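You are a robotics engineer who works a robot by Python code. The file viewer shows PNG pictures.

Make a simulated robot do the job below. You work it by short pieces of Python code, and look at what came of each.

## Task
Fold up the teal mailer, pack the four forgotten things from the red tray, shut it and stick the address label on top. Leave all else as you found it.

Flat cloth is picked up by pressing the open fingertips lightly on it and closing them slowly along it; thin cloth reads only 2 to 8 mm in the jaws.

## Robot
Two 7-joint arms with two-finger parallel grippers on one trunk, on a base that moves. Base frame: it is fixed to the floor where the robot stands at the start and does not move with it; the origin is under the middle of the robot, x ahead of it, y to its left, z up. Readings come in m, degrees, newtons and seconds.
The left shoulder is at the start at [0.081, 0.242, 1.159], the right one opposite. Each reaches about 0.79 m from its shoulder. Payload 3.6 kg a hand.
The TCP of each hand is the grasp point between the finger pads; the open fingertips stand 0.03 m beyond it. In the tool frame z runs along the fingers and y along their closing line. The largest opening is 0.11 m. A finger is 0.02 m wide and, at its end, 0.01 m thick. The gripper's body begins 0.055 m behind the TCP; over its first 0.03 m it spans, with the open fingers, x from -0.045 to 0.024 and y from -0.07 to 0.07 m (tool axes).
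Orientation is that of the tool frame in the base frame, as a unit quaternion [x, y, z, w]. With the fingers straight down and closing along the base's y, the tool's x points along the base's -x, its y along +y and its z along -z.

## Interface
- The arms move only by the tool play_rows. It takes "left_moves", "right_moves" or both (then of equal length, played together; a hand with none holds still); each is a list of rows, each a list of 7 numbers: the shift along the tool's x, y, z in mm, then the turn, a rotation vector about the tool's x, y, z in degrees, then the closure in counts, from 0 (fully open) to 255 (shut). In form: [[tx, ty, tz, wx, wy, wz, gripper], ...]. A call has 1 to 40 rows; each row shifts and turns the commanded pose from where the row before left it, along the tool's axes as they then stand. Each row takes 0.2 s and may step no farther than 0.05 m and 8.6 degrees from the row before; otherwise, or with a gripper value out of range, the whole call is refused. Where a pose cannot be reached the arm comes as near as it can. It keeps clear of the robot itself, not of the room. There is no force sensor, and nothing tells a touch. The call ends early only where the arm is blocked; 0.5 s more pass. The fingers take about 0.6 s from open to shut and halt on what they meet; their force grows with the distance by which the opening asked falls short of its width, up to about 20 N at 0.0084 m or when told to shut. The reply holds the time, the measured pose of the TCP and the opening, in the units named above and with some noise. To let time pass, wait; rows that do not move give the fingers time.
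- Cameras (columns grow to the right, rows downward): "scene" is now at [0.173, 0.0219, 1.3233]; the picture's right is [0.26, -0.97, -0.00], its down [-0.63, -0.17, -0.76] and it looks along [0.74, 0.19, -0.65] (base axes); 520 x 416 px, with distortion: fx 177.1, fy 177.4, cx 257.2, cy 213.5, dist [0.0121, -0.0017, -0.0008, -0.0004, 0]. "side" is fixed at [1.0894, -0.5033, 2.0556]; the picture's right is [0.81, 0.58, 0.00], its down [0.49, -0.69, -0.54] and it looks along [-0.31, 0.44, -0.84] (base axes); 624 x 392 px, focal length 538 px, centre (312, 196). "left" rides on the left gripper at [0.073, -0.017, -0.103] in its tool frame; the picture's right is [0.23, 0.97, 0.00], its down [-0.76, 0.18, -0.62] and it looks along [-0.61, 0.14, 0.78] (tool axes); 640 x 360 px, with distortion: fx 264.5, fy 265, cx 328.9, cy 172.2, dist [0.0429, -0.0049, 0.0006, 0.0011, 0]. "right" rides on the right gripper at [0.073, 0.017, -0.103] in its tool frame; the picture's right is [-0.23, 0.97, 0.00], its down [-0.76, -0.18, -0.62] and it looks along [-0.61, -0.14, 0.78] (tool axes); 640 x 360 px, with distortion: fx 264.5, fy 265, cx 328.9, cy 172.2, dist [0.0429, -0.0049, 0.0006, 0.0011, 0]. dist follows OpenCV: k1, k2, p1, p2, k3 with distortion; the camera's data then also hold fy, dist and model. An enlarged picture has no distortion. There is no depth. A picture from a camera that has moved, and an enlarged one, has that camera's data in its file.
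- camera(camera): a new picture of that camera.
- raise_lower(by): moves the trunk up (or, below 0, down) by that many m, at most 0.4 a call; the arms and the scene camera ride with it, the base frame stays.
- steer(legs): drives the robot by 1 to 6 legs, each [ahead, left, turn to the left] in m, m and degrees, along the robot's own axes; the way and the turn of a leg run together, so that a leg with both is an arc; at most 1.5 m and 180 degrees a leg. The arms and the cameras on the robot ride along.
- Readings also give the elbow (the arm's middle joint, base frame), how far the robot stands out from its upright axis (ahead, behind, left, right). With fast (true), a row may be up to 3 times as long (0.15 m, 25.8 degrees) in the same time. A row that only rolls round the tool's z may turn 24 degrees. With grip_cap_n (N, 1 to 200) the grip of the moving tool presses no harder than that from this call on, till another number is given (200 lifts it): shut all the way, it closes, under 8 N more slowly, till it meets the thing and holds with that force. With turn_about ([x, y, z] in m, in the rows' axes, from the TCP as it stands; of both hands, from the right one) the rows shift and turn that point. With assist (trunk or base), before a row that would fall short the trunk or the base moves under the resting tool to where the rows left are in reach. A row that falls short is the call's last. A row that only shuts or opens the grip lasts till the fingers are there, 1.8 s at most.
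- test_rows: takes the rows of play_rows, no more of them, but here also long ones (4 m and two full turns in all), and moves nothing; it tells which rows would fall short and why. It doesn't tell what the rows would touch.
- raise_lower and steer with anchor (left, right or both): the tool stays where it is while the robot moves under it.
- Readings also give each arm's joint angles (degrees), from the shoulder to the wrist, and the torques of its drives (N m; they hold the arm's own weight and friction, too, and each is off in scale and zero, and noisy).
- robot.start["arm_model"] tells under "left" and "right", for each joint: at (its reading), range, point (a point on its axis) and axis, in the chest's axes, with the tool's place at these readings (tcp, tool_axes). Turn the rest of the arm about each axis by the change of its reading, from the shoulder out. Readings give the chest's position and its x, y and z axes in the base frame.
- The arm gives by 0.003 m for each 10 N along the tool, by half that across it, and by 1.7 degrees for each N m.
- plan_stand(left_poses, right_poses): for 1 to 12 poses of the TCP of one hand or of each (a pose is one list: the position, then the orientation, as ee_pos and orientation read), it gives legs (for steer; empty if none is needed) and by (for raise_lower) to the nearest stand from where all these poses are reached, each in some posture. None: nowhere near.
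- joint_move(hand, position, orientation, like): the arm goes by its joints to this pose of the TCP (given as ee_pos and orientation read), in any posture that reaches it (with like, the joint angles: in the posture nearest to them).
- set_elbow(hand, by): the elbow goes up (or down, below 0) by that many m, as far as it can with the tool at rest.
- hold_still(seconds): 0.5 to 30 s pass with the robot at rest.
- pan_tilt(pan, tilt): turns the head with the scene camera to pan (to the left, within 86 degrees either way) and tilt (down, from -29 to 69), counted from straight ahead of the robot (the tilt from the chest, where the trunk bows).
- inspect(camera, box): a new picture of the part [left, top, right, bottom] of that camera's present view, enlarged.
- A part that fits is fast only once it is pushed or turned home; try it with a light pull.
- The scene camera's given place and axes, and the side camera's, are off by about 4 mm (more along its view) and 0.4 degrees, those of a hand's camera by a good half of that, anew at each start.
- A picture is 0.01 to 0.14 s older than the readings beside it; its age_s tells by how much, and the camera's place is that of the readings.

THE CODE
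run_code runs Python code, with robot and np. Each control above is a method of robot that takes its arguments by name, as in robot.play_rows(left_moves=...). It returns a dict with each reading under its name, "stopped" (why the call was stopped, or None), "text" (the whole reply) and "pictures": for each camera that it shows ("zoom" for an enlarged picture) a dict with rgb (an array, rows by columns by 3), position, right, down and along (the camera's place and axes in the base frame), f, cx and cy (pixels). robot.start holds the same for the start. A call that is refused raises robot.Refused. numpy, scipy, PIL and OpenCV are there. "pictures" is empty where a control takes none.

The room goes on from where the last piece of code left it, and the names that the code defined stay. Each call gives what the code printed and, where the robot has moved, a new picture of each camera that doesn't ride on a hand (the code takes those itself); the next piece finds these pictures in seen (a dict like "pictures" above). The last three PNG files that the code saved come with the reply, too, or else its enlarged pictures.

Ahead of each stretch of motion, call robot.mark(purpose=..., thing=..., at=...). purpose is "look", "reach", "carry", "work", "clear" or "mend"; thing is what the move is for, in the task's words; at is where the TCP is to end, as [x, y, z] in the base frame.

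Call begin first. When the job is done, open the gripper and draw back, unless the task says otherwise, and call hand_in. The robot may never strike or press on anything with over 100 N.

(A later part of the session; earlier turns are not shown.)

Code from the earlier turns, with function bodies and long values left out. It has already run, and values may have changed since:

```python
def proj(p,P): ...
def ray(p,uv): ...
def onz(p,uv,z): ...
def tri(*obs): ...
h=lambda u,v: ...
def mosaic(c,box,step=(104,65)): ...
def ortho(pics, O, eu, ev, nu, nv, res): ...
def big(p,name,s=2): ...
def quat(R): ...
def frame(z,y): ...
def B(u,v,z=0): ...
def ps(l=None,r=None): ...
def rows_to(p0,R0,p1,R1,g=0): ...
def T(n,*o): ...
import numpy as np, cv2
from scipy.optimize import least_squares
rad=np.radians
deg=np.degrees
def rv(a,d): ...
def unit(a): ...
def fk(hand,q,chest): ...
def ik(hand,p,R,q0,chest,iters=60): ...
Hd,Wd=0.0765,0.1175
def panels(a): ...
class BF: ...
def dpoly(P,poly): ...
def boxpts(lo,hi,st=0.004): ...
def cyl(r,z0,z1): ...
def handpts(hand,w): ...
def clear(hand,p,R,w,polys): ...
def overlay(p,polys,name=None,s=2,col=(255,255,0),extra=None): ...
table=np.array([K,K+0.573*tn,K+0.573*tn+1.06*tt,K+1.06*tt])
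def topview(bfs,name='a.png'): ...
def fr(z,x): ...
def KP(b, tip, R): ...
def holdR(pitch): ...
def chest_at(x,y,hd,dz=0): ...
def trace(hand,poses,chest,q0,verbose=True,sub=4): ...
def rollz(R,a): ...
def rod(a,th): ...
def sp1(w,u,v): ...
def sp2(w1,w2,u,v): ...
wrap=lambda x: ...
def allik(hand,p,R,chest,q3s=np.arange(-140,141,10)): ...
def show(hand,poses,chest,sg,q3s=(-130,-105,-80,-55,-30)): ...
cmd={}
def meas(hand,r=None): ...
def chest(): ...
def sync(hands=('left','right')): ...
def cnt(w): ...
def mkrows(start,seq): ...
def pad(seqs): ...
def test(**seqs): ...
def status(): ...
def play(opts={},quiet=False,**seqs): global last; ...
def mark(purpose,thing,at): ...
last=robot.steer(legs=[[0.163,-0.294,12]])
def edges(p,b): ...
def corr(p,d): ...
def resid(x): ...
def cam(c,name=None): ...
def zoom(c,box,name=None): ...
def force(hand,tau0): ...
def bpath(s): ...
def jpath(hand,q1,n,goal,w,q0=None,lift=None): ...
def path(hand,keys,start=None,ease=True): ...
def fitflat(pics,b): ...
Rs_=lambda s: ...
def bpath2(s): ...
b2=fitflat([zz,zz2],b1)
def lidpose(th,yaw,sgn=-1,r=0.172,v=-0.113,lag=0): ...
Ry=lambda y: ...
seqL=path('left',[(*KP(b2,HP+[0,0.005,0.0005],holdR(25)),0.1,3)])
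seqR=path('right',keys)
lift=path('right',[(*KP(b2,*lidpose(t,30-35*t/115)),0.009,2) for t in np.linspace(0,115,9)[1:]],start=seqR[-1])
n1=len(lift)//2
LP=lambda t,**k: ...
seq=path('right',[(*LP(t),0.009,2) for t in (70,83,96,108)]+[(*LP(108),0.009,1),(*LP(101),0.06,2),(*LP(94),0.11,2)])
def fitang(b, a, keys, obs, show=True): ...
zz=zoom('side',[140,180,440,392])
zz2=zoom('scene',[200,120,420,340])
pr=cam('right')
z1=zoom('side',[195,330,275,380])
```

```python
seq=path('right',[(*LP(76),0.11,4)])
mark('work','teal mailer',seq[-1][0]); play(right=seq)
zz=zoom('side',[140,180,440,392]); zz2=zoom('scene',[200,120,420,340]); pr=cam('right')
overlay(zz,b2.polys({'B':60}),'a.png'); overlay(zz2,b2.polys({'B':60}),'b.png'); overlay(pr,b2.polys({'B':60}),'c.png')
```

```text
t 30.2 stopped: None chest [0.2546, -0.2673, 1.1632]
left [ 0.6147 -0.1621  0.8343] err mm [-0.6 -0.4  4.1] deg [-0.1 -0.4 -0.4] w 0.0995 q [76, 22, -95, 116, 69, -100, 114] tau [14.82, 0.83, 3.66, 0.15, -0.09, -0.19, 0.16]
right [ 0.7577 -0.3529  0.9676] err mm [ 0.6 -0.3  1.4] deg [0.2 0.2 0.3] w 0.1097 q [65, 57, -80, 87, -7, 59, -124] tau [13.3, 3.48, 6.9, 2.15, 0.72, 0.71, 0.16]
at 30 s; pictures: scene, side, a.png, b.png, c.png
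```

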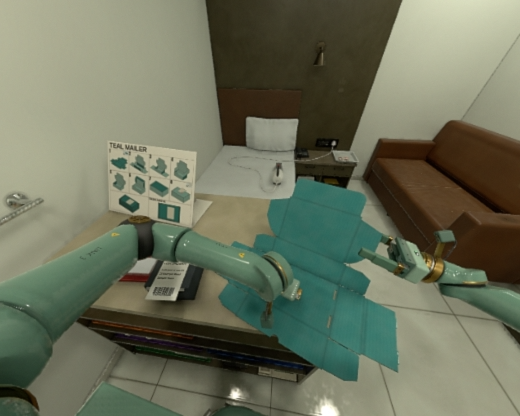

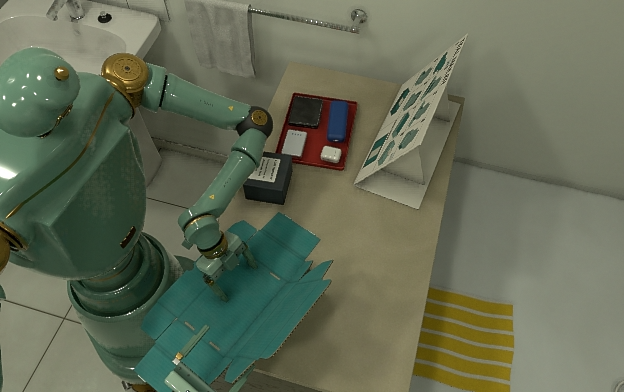

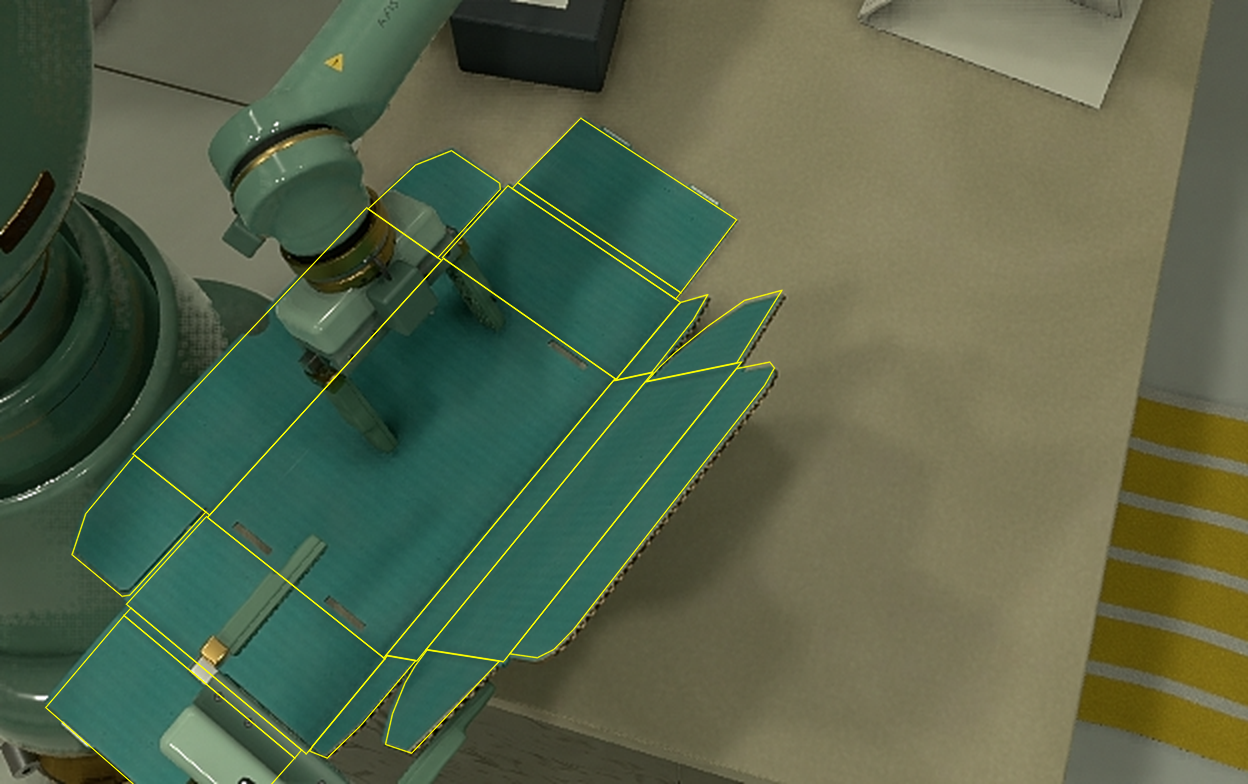

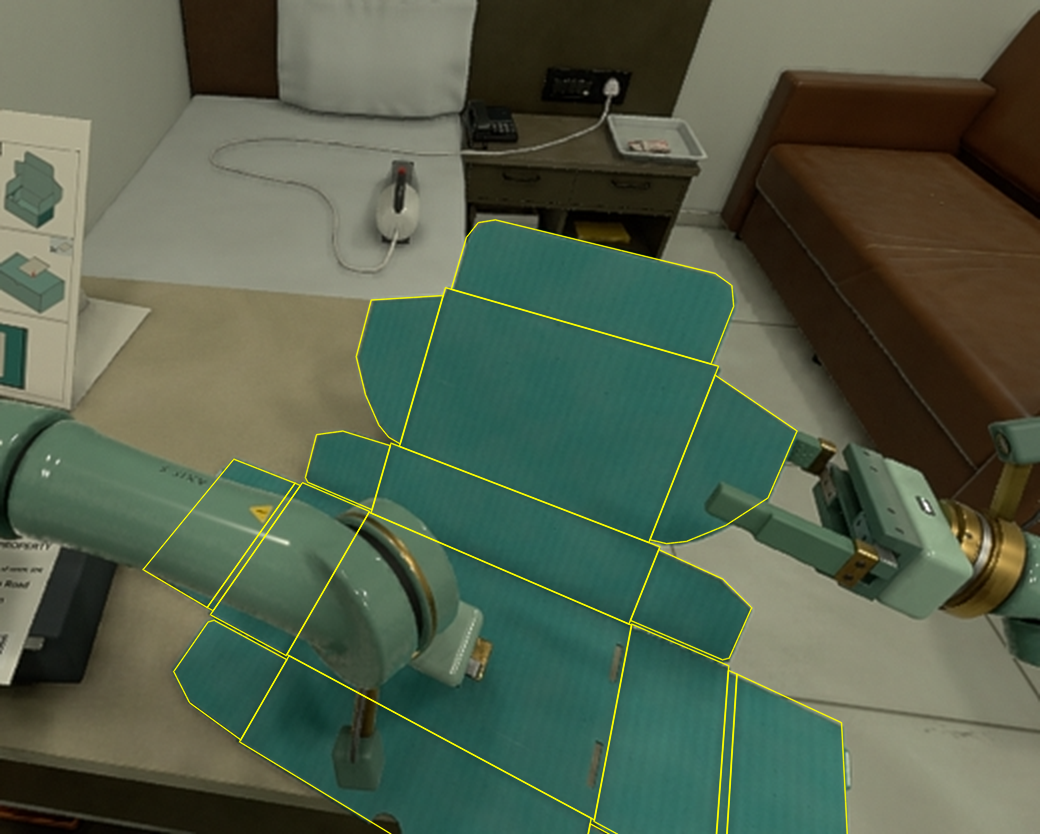

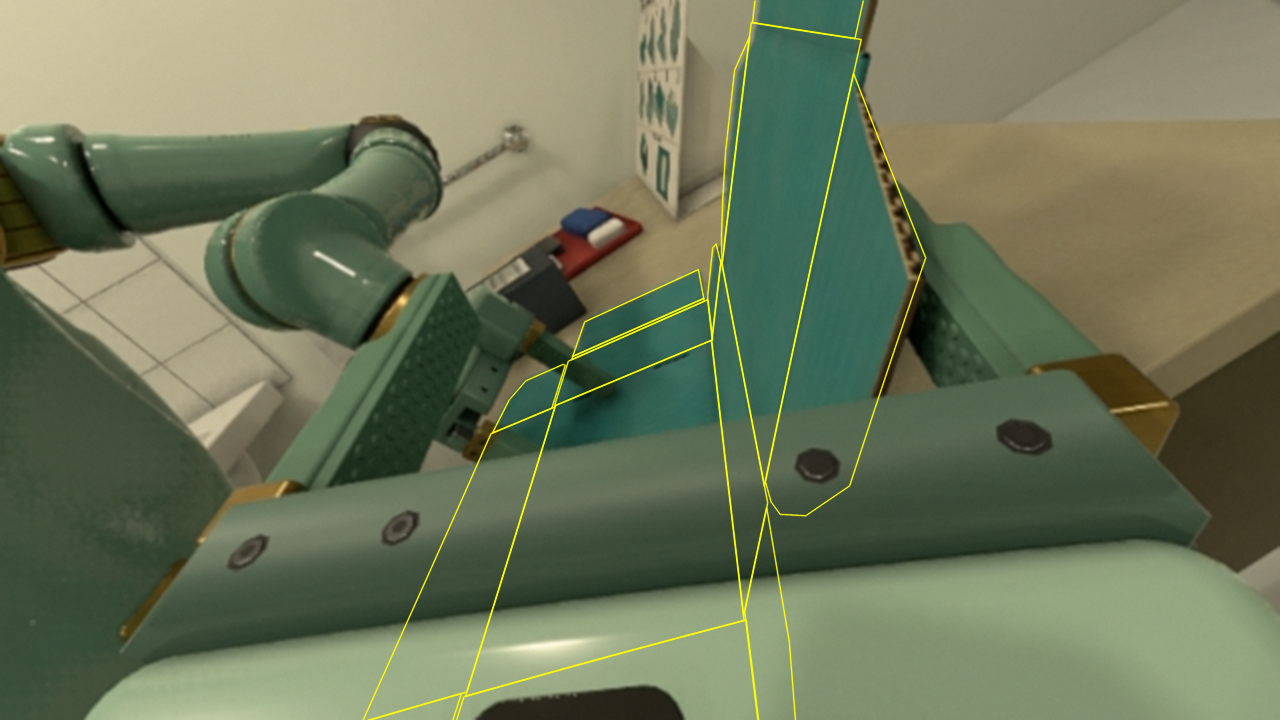

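```python
def holdpose(b,pitch,press=0.0045,u=-0.015,v=0.045):
    # rolls on the rear edge of the fingertips
    R=holdR(pitch); edge=np.array([u-0.008*np.cos(rad(25)),v,-press+0.0006]); return KP(b,edge-0.008*R[:,0],R)
print(holdpose(b2,25,0.004)[0],cmd['left'][0])
for pitch in(35,40,45):
    p,R=holdpose(b2,pitch)
    for t in(125,130,135,140):
        print(pitch,t,clear('left',p,R,0.1,{**{k:v for k,v in b2.polys({'B':t}).items() if k!='base'},'t':table}))
yawf=lambda t:np.interp(t,[60,76,110,140],[10,7,-15,-25])
for T_ in (130,138):
    seq=path('right',[(*KP(b2,*lidpose(66,9)),0.045,2),(*KP(b2,*lidpose(68,8)),0.0045,2)]+[(*KP(b2,*lidpose(t,yawf(t))),0.0045,2) for t in np.linspace(80,T_,5)])
    print(clear('right',*seq[-1],b2.polys({'B':T_})))
    test(right=seq,left=path('left',[(*holdpose(b2,42),0.1,6)]))
```

```text
[ 0.6153482  -0.16169032  0.83017018] [ 0.6153482  -0.16169032  0.83018923]
35 125 fing t:0 SL:13 F:40 | body tuck:27 lid:28 F:48
35 130 fing t:0 SL:13 F:40 | body tuck:3 lid:12 dL:34
35 135 fing t:0 SL:13 dL:40 | body lid:0 tuck:0 dL:17
35 140 fing t:0 SL:13 dL:27 | body tuck:0 lid:0 dL:0
40 125 fing t:0 SL:13 F:37 | body lid:38 F:39 t:39
40 130 fing t:0 SL:13 F:37 | body tuck:22 lid:25 F:39
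40 135 fing t:0 SL:13 F:37 | body tuck:0 lid:8 dL:29
40 140 fing t:0 SL:13 dL:34 | body lid:0 tuck:0 dL:11
45 125 fing t:1 SL:13 F:34 | body t:31 F:31 eFL:45
45 130 fing t:1 SL:13 F:34 | body t:31 F:31 lid:33
45 135 fing t:1 SL:13 F:34 | body tuck:17 lid:20 t:31
45 140 fing t:1 SL:13 F:34 | body tuck:0 lid:2 dL:22
fing dR:1 lid:2 tuck:39 | body dR:26 lid:76 tuck:81
right_moves 14 max step 24 mm 7.9 deg
left_moves 14 max step 2 mm 3.8 deg
every row is in reach
fing dR:1 lid:2 tuck:39 | body dR:26 lid:74 eFR:77
right_moves 17 max step 23 mm 7.8 deg
left_moves 17 max step 2 mm 3.8 deg
every row is in reach
at 30 s; pictures: scene, side
```

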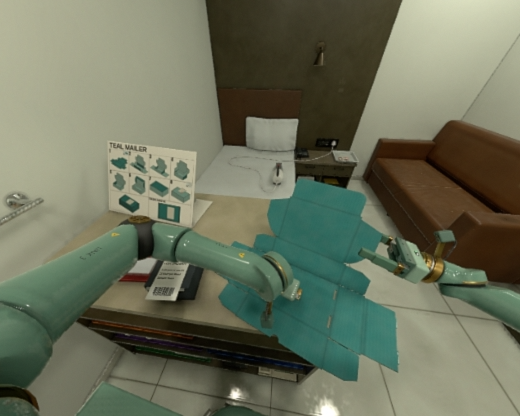

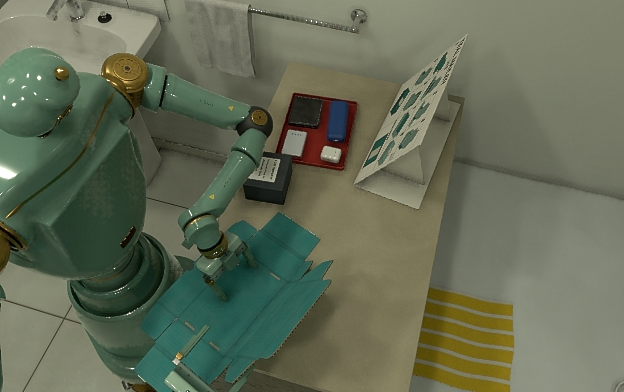

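```python
T_=135
seq=path('right',[(*KP(b2,*lidpose(68,9)),0.05,2),(*KP(b2,*lidpose(70,8)),0.0045,2)]+[(*KP(b2,*lidpose(t,yawf(t))),0.0045,2) for t in np.linspace(83,T_,5)])
seqL=path('left',[(*holdpose(b2,45),0.1,7)])
if test(right=seq,left=seqL):
    mark('work','teal mailer',seq[-1][0]); play(right=seq,left=seqL)
zz=zoom('side',[100,180,400,392]); zz2=zoom('scene',[200,180,420,400]); pr=cam('right')
overlay(zz,b2.polys({'B':135}),'a.png'); overlay(zz2,b2.polys({'B':135}),'b.png'); overlay(pr,b2.polys({'B':135}),'c.png')
```

```text
right_moves 14 max step 25 mm 8.4 deg
left_moves 14 max step 2 mm 3.8 deg
every row is in reach
t 33.3 stopped: None chest [0.2552, -0.2656, 1.1619]
left [ 0.6056 -0.162   0.8312] err mm [ 0.4 -0.5  5.2] deg [-0.1 -0.8 -0.1] w 0.0999 q [70, 24, -102, 122, 40, -104, 126] tau [10.65, 0.67, 2.84, 1.12, 1.14, 0.21, 0.14]
right [ 0.5848 -0.3463  0.9373] err mm [-1.4  0.3  3.6] deg [ 0.  -0.3  0. ] w 0.0046 q [42, 78, -72, 139, -31, -5, -140] tau [6.52, 5.75, 3.7, 3.98, -0.13, 0.3, 0.15]
at 33 s; pictures: scene, side, a.png, b.png, c.png
```

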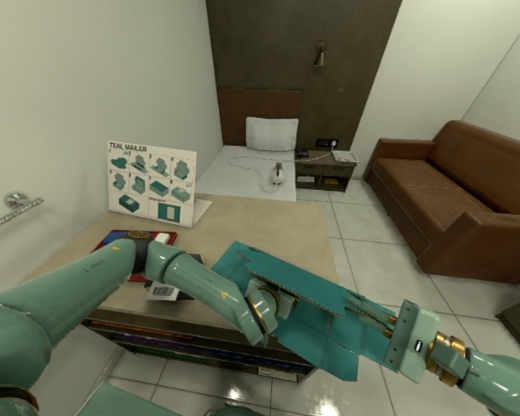

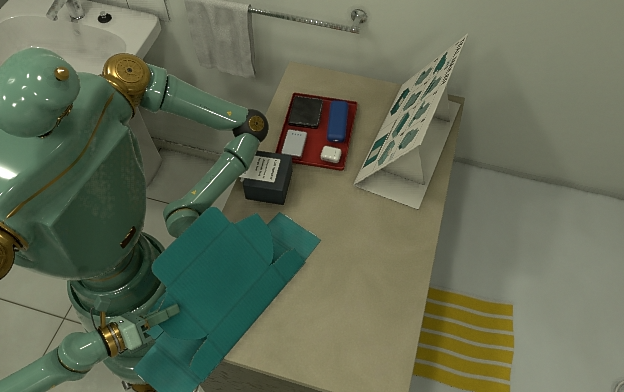

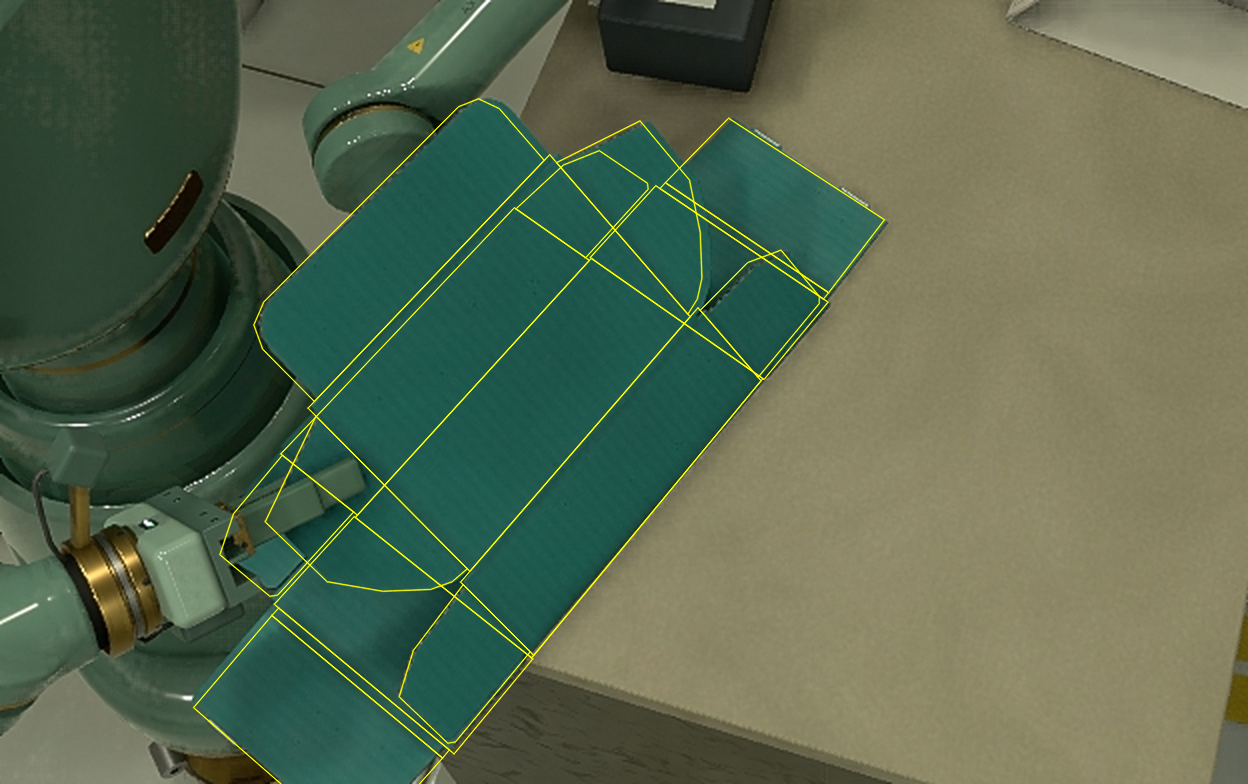

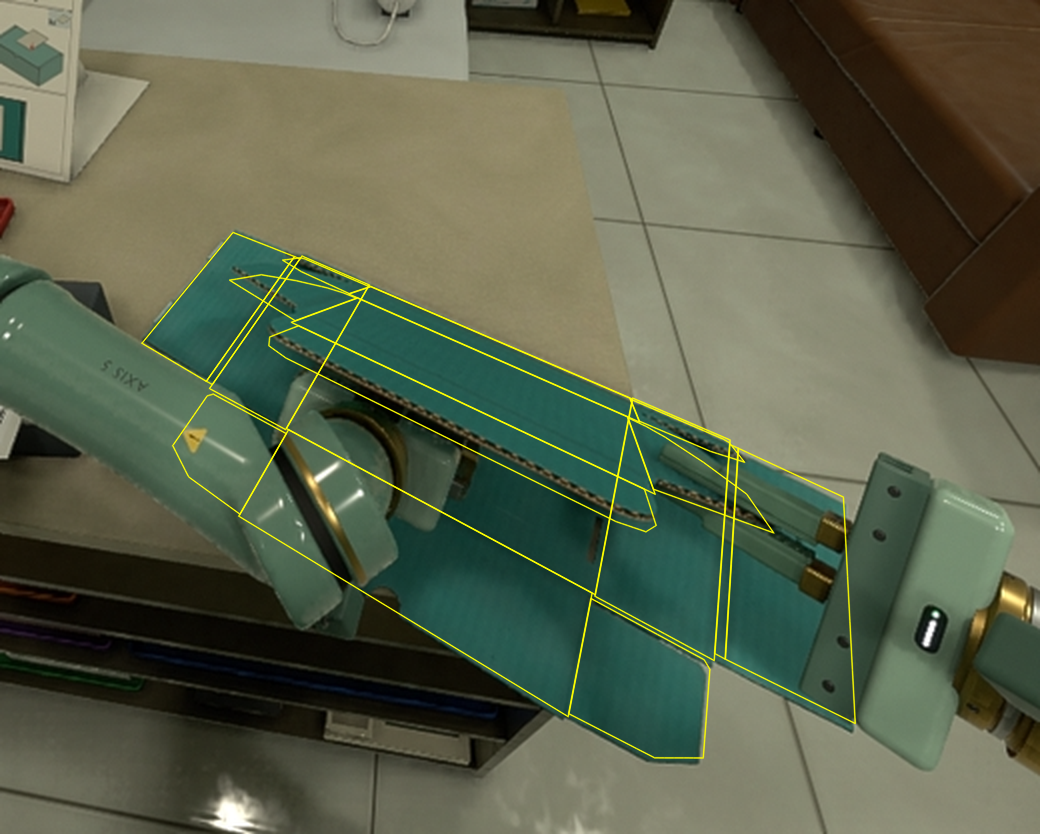

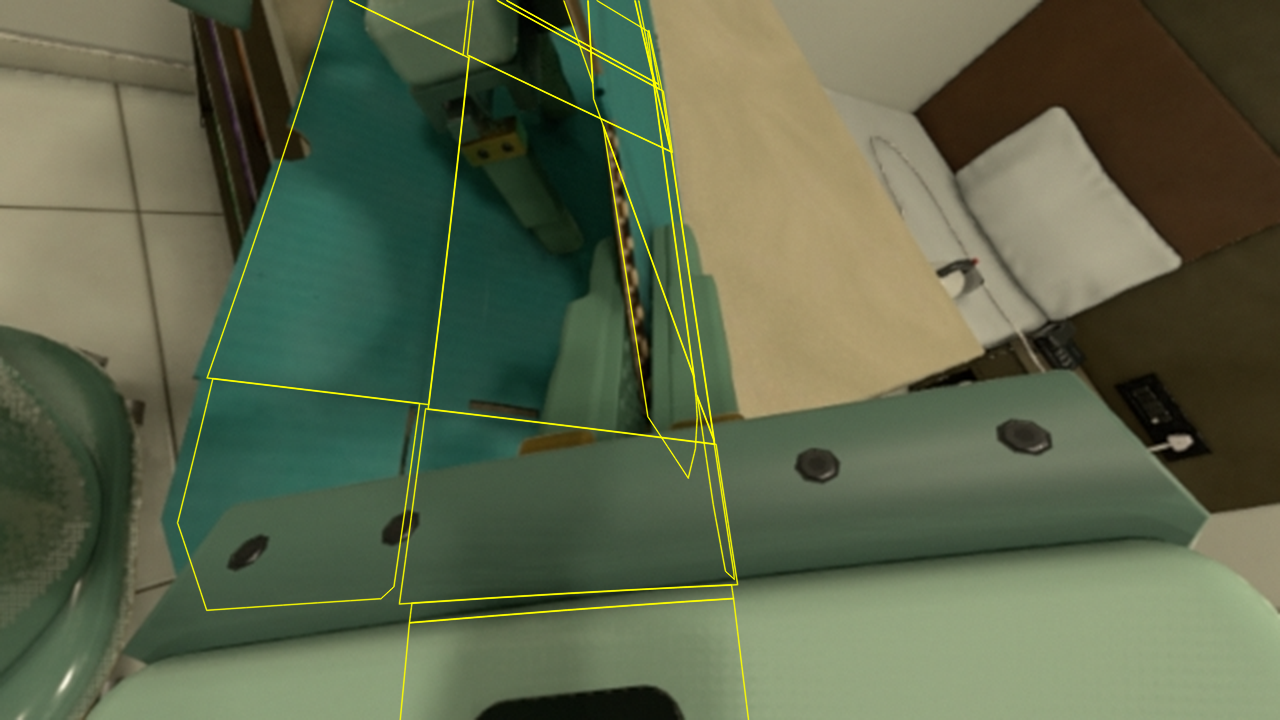

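```python
print(last['left_elbow'],last['right_elbow'])
seq=path('right',[(*KP(b2,*lidpose(135,yawf(135))),0.0045,2),(*KP(b2,*lidpose(120,yawf(120))),0.05,2),(*KP(b2,*lidpose(105,yawf(105))),0.11,2),(*KP(b2,*lidpose(92,yawf(92))),0.11,3)])
seqL=path('left',[(*holdpose(b2,45),0.1,5),(*holdpose(b2,25),0.1,5)])
if test(right=seq,left=seqL):
    mark('work','teal mailer',seq[-1][0]); play(right=seq,left=seqL)
print(last['left_elbow'],last['right_elbow'])
zz=zoom('side',[140,180,440,392]); zz2=zoom('scene',[200,120,420,340]); pr=cam('right')
overlay(zz,b2.polys({'B':90}),'a.png'); overlay(zz2,b2.polys({'B':90}),'b.png'); overlay(pr,b2.polys({'B':90}),'c.png')
```

```text
[0.4481, 0.1284, 1.0033] [0.4432, -0.7777, 1.0871]
right_moves 10 max step 24 mm 8.2 deg
left_moves 10 max step 3 mm 5.6 deg
every row is in reach
t 35.6 stopped: None chest [0.2555, -0.2653, 1.162]
left [ 0.6162 -0.1621  0.8341] err mm [ 0.9 -0.4  4.4] deg [ 0.1 -0.3 -0.3] w 0.0998 q [77, 22, -96, 115, 70, -100, 115] tau [14.29, -0.26, 3.82, 0.67, 0.01, 0.2, 0.08]
right [ 0.7126 -0.3525  0.9775] err mm [ 2.2 -0.8  0.8] deg [-0.1  0.   0.2] w 0.1098 q [71, 66, -84, 103, -12, 46, -128] tau [11.17, 3.55, 6.8, 2.6, 0.56, 0.55, 0.04]
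[0.4712, 0.1231, 1.0385] [0.5104, -0.7358, 1.0858]
at 36 s; pictures: scene, side, a.png, b.png, c.png
```

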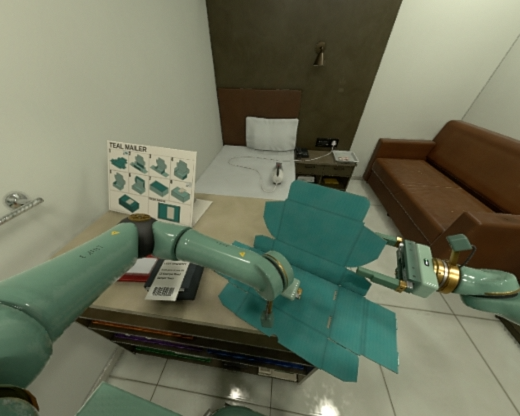

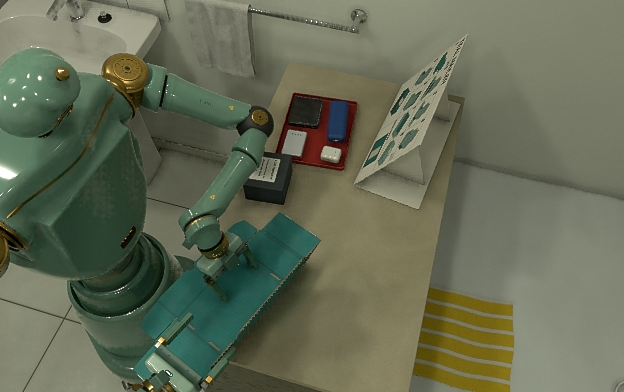

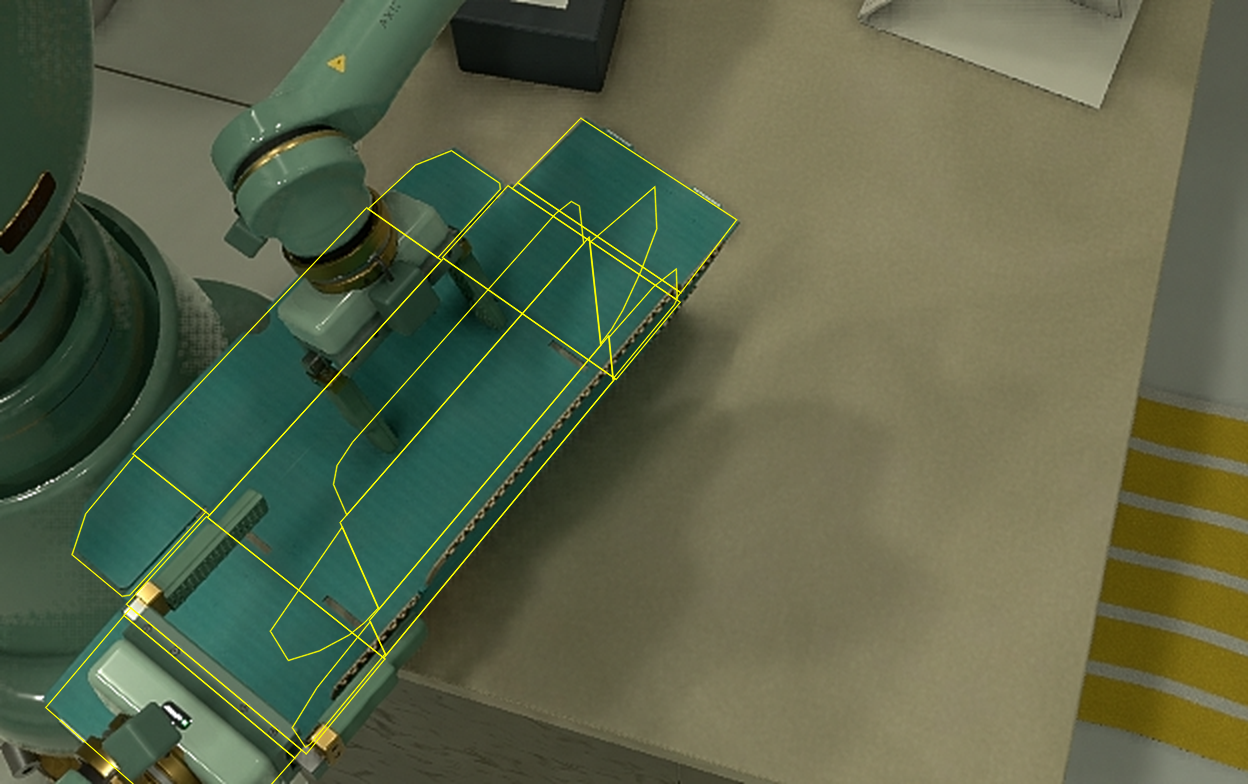

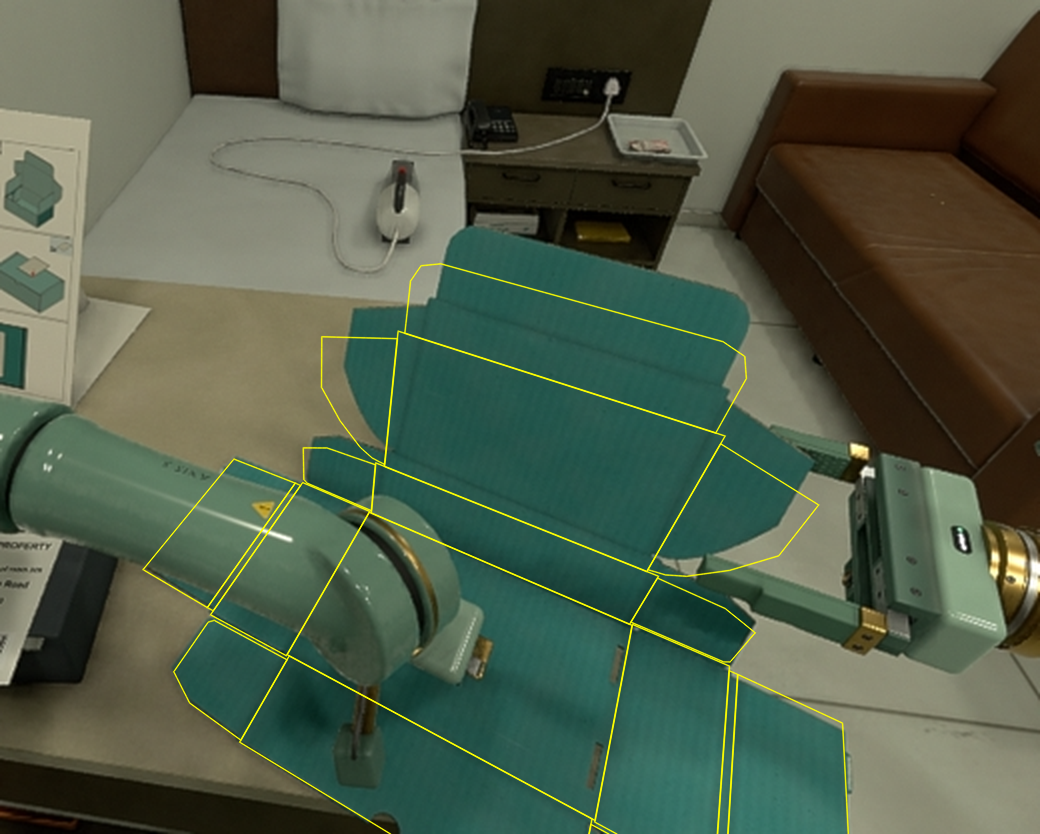

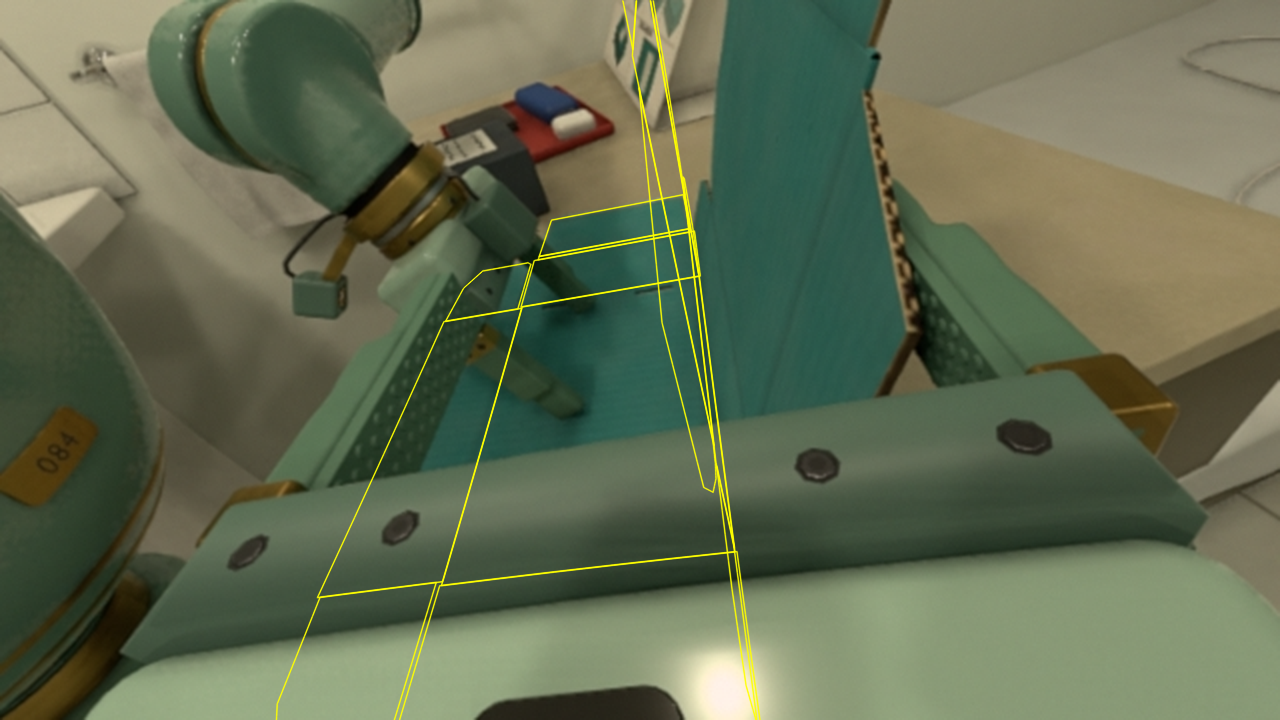

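```python
a_=fitang(b2,{'B':72,'lid':5},['B','lid'],[(zz2,'lid',2,h(429,299)),(zz2,'lid',3,h(729,389)),(zz2,'dR',5,h(812,458)),(zz2,'dL',5,h(353,309)),(zz2,'eBL',3,h(313,437))])
z1=zoom('scene',[250,215,370,311]); overlay(z1,b2.polys(a_),'a.png')
z2=zoom('right',[280,0,500,220]); overlay(z2,b2.polys(a_),'b.png')
z3=zoom('left',[0,0,640,360]); overlay(z3,b2.polys(a_),'c.png')
```

```text
{'B': np.float64(69.2), 'lid': np.float64(8.3)} [-1.4 -0.1 -1.4 -0.5 -0.4 -1.2 -1.2  0.3 -0.   0.1]
at 36 s; pictures: a.png, b.png, c.png
```

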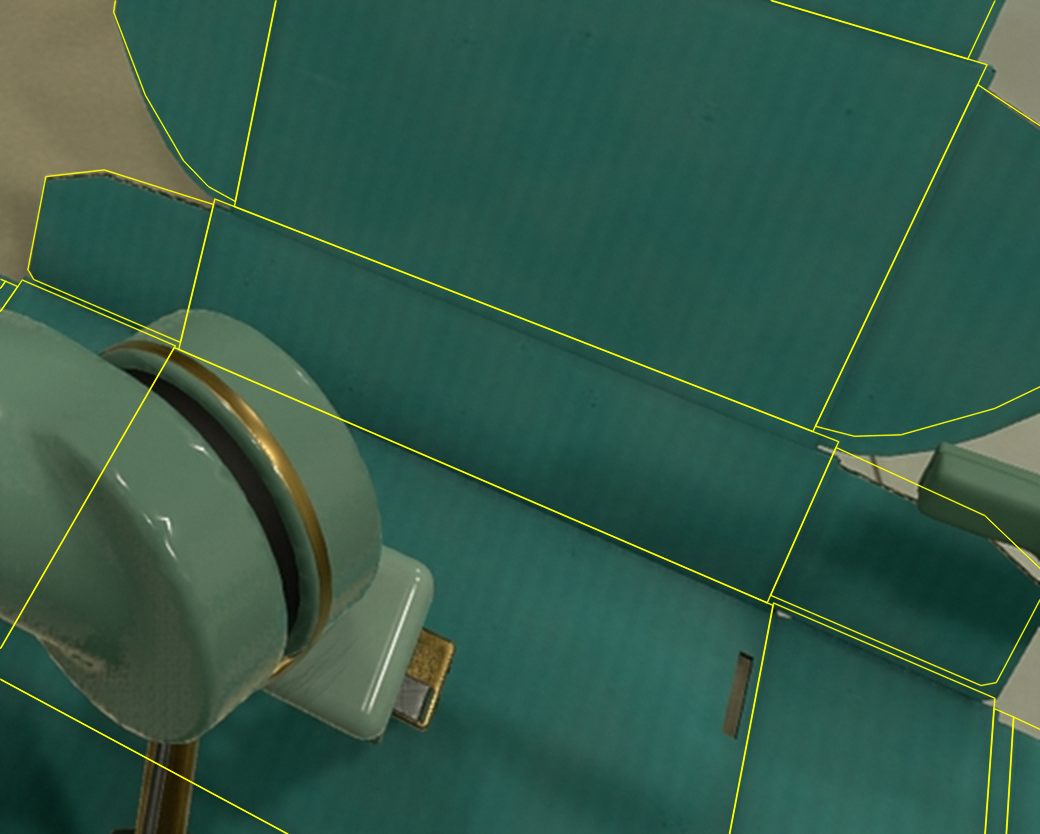

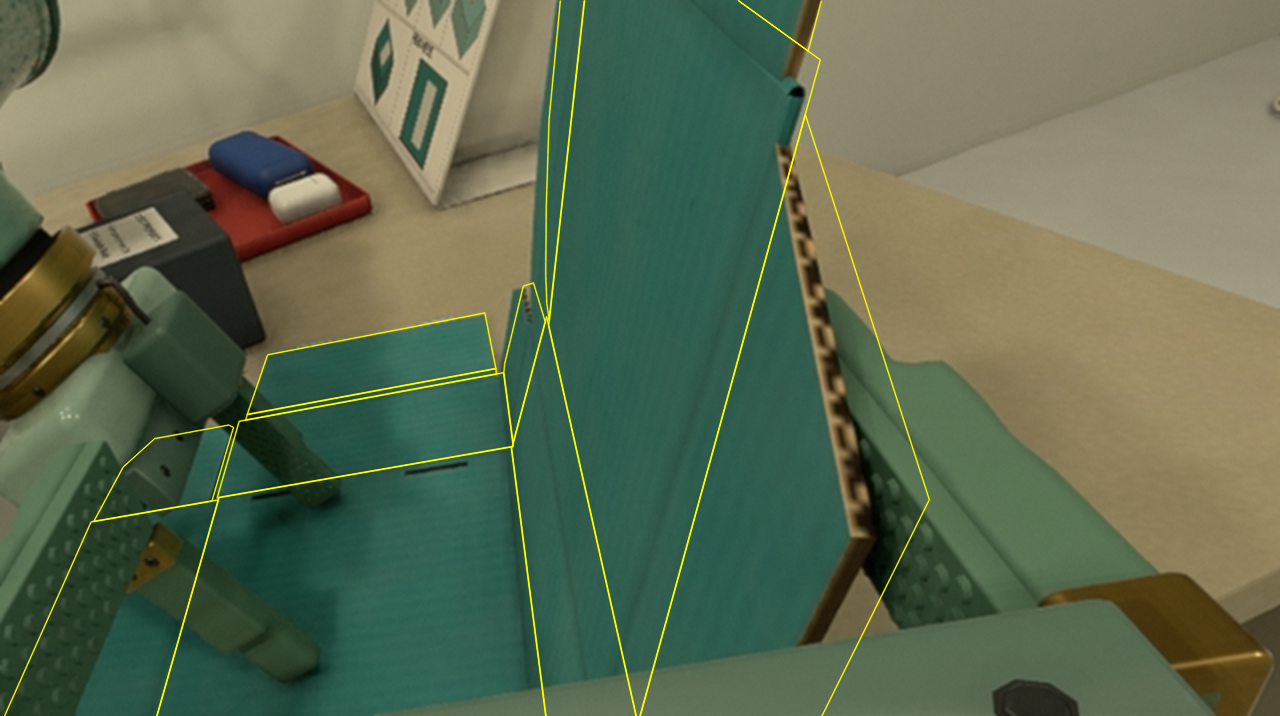

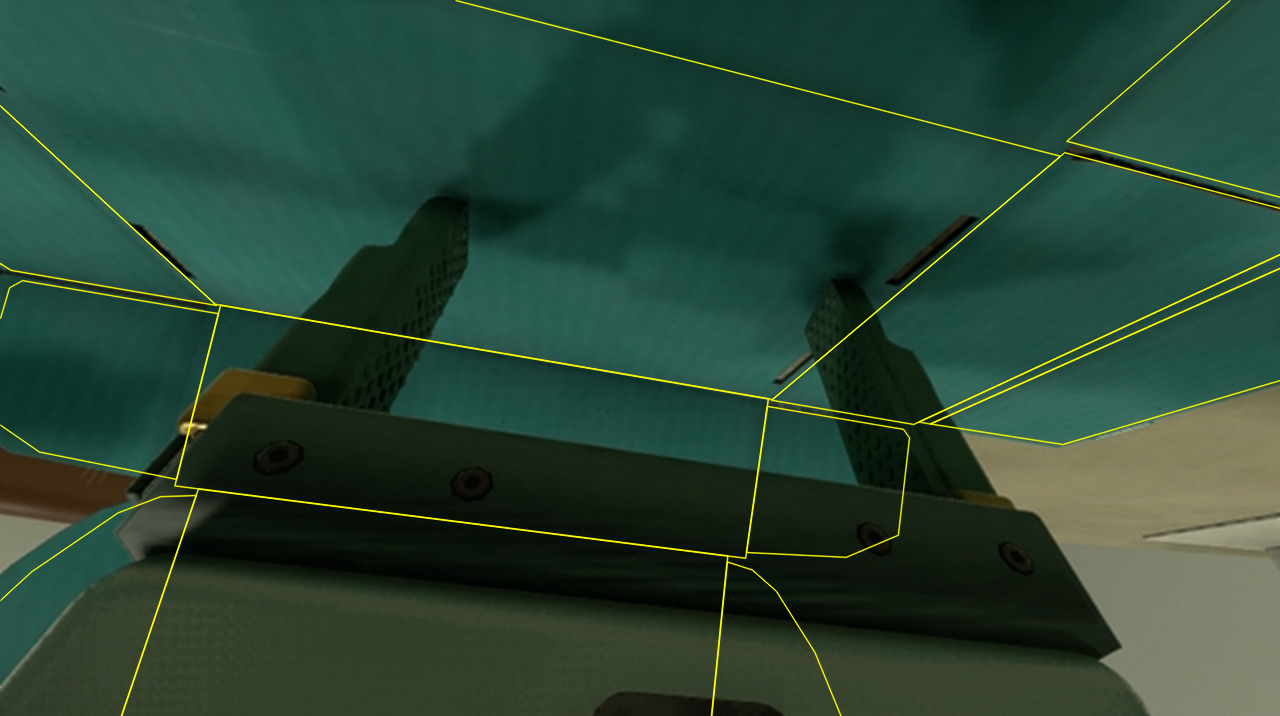

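```python
seq=path('right',[(*KP(b2,*lidpose(64,8)),0.11,7)])
mark('work','teal mailer',seq[-1][0]); play(right=seq)
zz=zoom('side',[140,180,440,392]); zz2=zoom('scene',[200,120,420,340]); pr=cam('right')
overlay(zz,b2.polys({'B':60}),'a.png'); overlay(zz2,b2.polys({'B':60}),'b.png'); overlay(pr,b2.polys({'B':60}),'c.png')
```

```text
t 37.5 stopped: None chest [0.2556, -0.2653, 1.1616]
left [ 0.6161 -0.1621  0.8341] err mm [ 0.8 -0.4  4.4] deg [-0.  -0.4 -0.3] w 0.0998 q [77, 22, -96, 115, 70, -100, 115] tau [14.24, -0.85, 4.13, 0.57, 0.05, 0.05, 0.1]
right [ 0.7879 -0.3537  0.9535] err mm [-2.  -0.5  0.1] deg [ 0.2  0.2 -0. ] w 0.1097 q [69, 52, -86, 78, -3, 64, -117] tau [14.05, 2.34, 6.67, 1.14, 0.52, 0.56, 0.08]
at 37 s; pictures: scene, side, a.png, b.png, c.png
```

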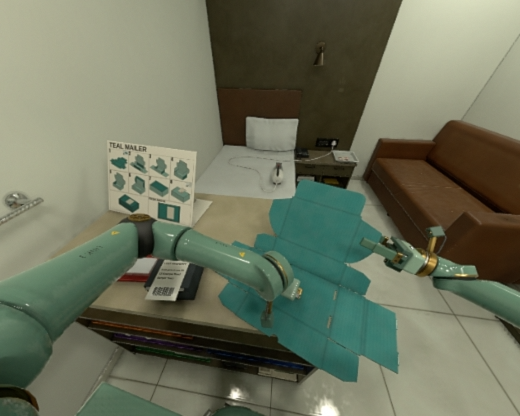

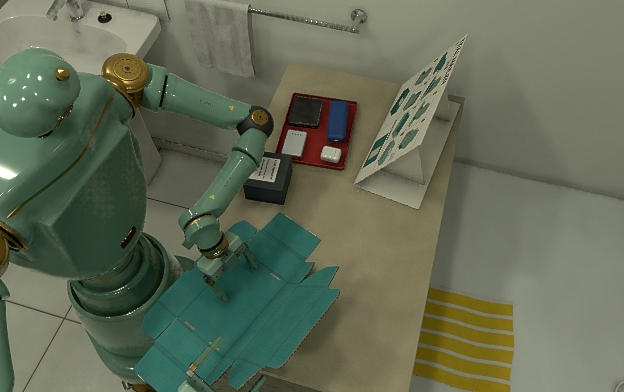

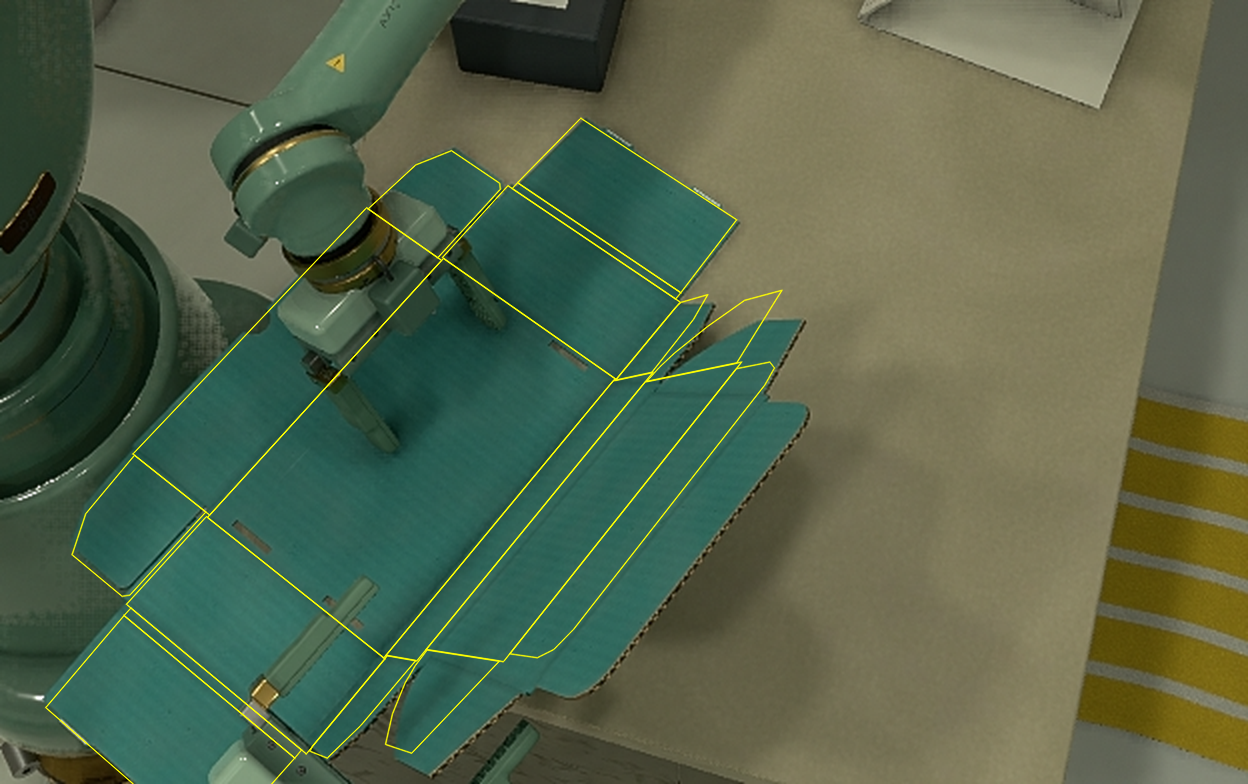

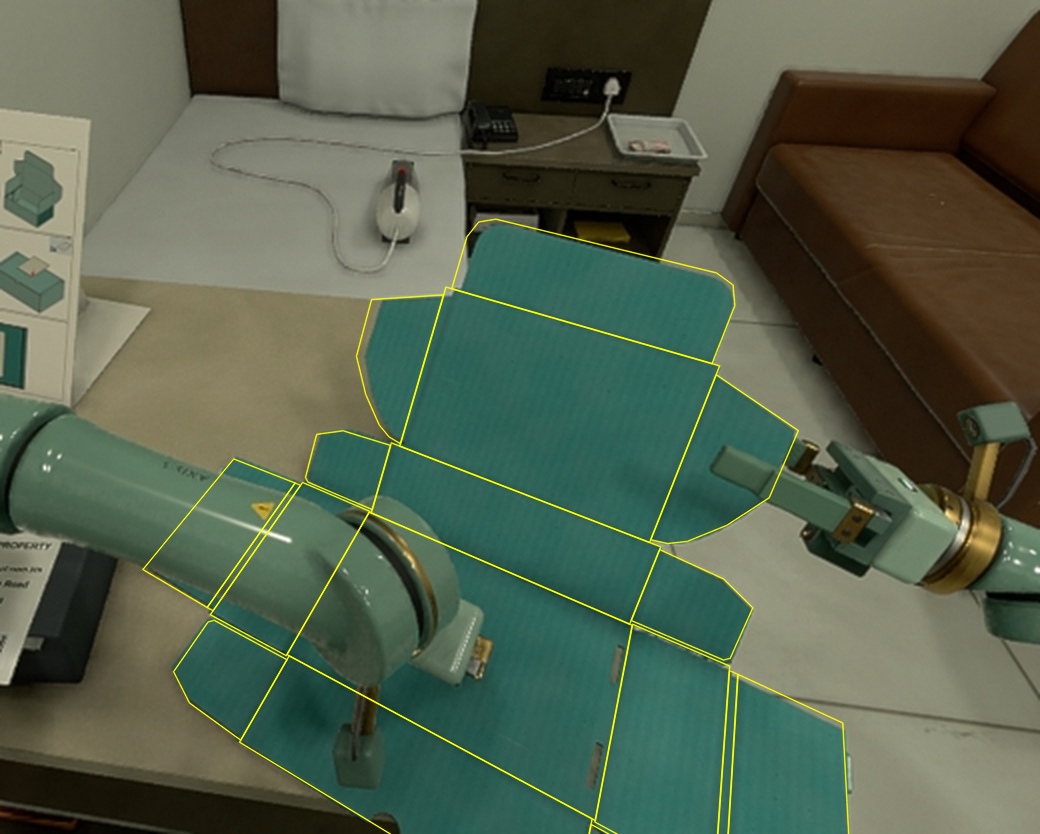

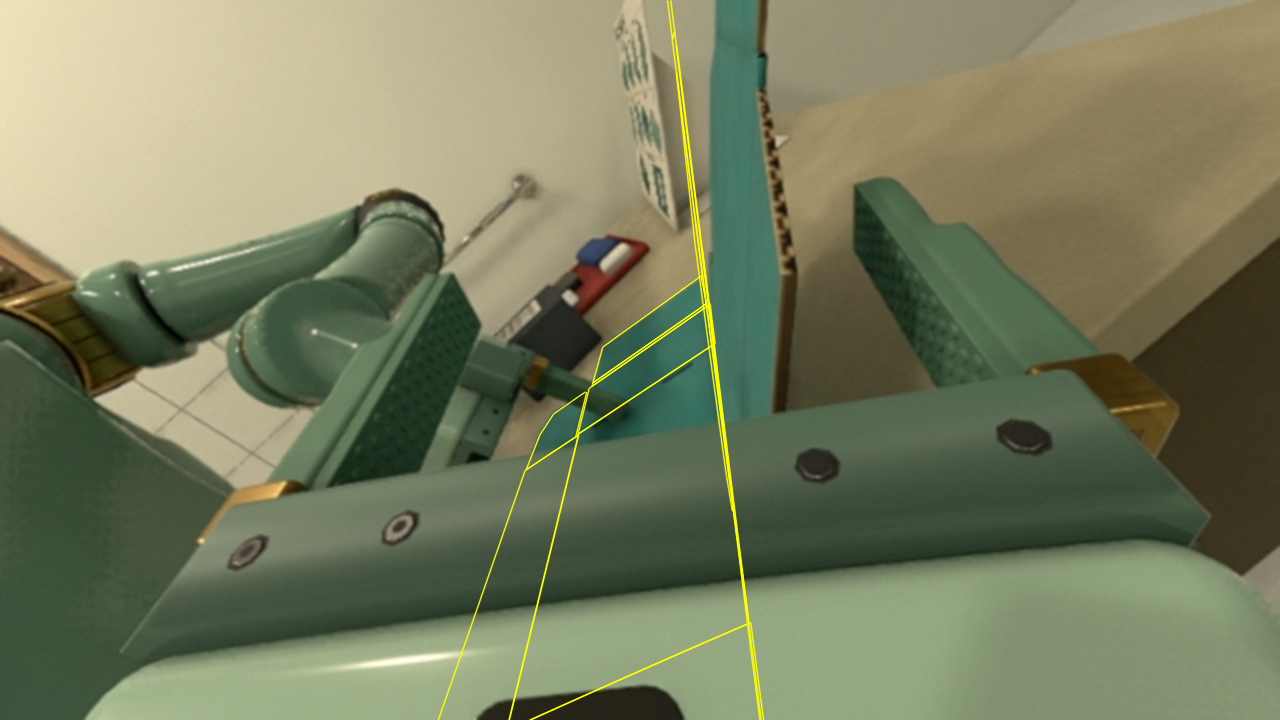

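```python
ang={'B':54}
Rf=fr([0.6,0.62,-0.5],[0,0,1])
def Fang(tip,R,w=0):
    f,_=handpts('right',w); P=(f-[0,0,0.03])@R.T+tip; x=-(P[:,0]+Hd); z=P[:,2]+0.0015; r=np.hypot(x,z); m=(r<0.0705)&(np.abs(P[:,1])<0.19)
    if not m.any(): return None
    a=deg(np.arctan2(z[m],x[m])); a[a<-90]+=360; return (a+deg(0.0015/r[m])).max()
def Ftip(ph,rho=0.053,v=-0.075): return np.array([-Hd-rho*np.cos(rad(ph)),v,rho*np.sin(rad(ph))])
for ph in range(-45,170,15):
    t=Ftip(ph); th=Fang(t,Rf); print(ph,t.round(3),None if th is None else round(th),clear('right',*KP(b2,t,Rf),0,{**{k:v for k,v in b2.polys({**ang,'F':max(0,th or 0)}).items() if k!='F'},'t':table}))
p,R,w=cmd['right']
keys=[(p-0.075*R[:,2],R,0.11,3),(*KP(b2,(0.0,-0.25,0.11),fr([0.35,0.9,-0.25],[0,0,1])),0.03,4),(*KP(b2,(-0.175,-0.14,0.04),Rf),0,5),(*KP(b2,(-0.18,-0.095,-0.035),Rf),0,3),(*KP(b2,(-0.13,-0.075,-0.036),Rf),0,3)]
keys+=[(*KP(b2,Ftip(ph),Rf),0,1) for ph in range(-15,136,15)]
seq=path('right',keys); test(right=seq)
show('right',[k[:2] for k in keys[:6]+keys[-4::3]],chest_at(0.10,-0.25,8),1,(-110,-85,-60))
```

```text
-45 [-0.114 -0.075 -0.037] 10 fing eFR:3 t:23 base:39 | body eFR:0 SR:39 t:47
-30 [-0.122 -0.075 -0.026] 13 fing eFR:3 t:18 base:39 | body eFR:0 SR:51 brR:57
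-15 [-0.128 -0.075 -0.014] 19 fing eFR:3 t:15 base:41 | body eFR:4 SR:61 brR:66
0 [-0.13  -0.075  0.   ] 27 fing eFR:6 t:20 base:43 | body eFR:10 SR:68 brR:72
15 [-0.128 -0.075  0.014] 37 fing eFR:10 t:25 base:46 | body eFR:15 SR:72 brR:76
30 [-0.122 -0.075  0.026] 48 fing eFR:12 t:28 base:46 | body eFR:19 SR:75 brR:78
45 [-0.114 -0.075  0.037] 62 fing eFR:16 t:34 base:44 | body eFR:23 SR:77 brR:80
60 [-0.103 -0.075  0.046] 76 fing eFR:19 t:40 base:44 | body eFR:27 SR:77 brR:80
75 [-0.09  -0.075  0.051] 89 fing eFR:21 base:44 t:46 | body eFR:29 SR:77 brR:79
90 [-0.076 -0.075  0.053] 101 fing eFR:20 base:44 t:47 | body eFR:30 SR:76 brR:77
105 [-0.063 -0.075  0.051] 113 fing eFR:19 base:43 t:46 | body eFR:30 SR:67 t:71
120 [-0.05  -0.075  0.046] 130 fing eFR:20 base:37 t:40 | body eFR:33 SR:56 t:60
135 [-0.039 -0.075  0.037] 145 fing eFR:20 base:29 t:32 | body eFR:34 SR:43 t:48
150 [-0.031 -0.075  0.026] 160 fing base:18 eFR:19 t:21 | body eFR:31 SR:31 t:35
165 [-0.025 -0.075  0.014] 175 fing base:5 t:8 eFR:17 | body SR:17 eFR:18 t:21
right_moves 32 max step 47 mm 8.3 deg
right hand would fall short: row 12, 13, 14, 15, 16, 17, 18, 19, 20, 21, 22, 23, 24, 25 (row 12: joint 3, 4, 7 at its end (1 is at the shoulder); short by 0.046 m and 6.0 degrees; another posture of the arm reaches the last pose; with assist the robot looks for a place from which the rows are in reach)
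0 
1 -110 100 1 41 -137 z1.13 | -85 100 -8 40 -129 z1.11 | -60 100 -18 40 -120 z1.09
2 
3 -110 130 121 62 74 z0.99 | -85 130 128 52 63 z0.97 | -60 130 140 42 47 z0.94
4 -110 124 130 58 77 z1.00 | -85 124 139 49 62 z0.97 | -60 124 151 42 41 z0.93
5 -110 128 134 59 74 z1.01 | -85 128 142 52 59 z0.97 | -60 128 154 46 39 z0.94
6 -110 132 152 55 71 z1.07 | -85 132 161 53 53 z1.02 | -60 132 170 53 32 z0.97
7 -110 124 155 47 75 z1.07 | -85 124 166 45 54 z1.02 | -60 124 176 46 31 z0.97
at 37 s; pictures: scene, side
```

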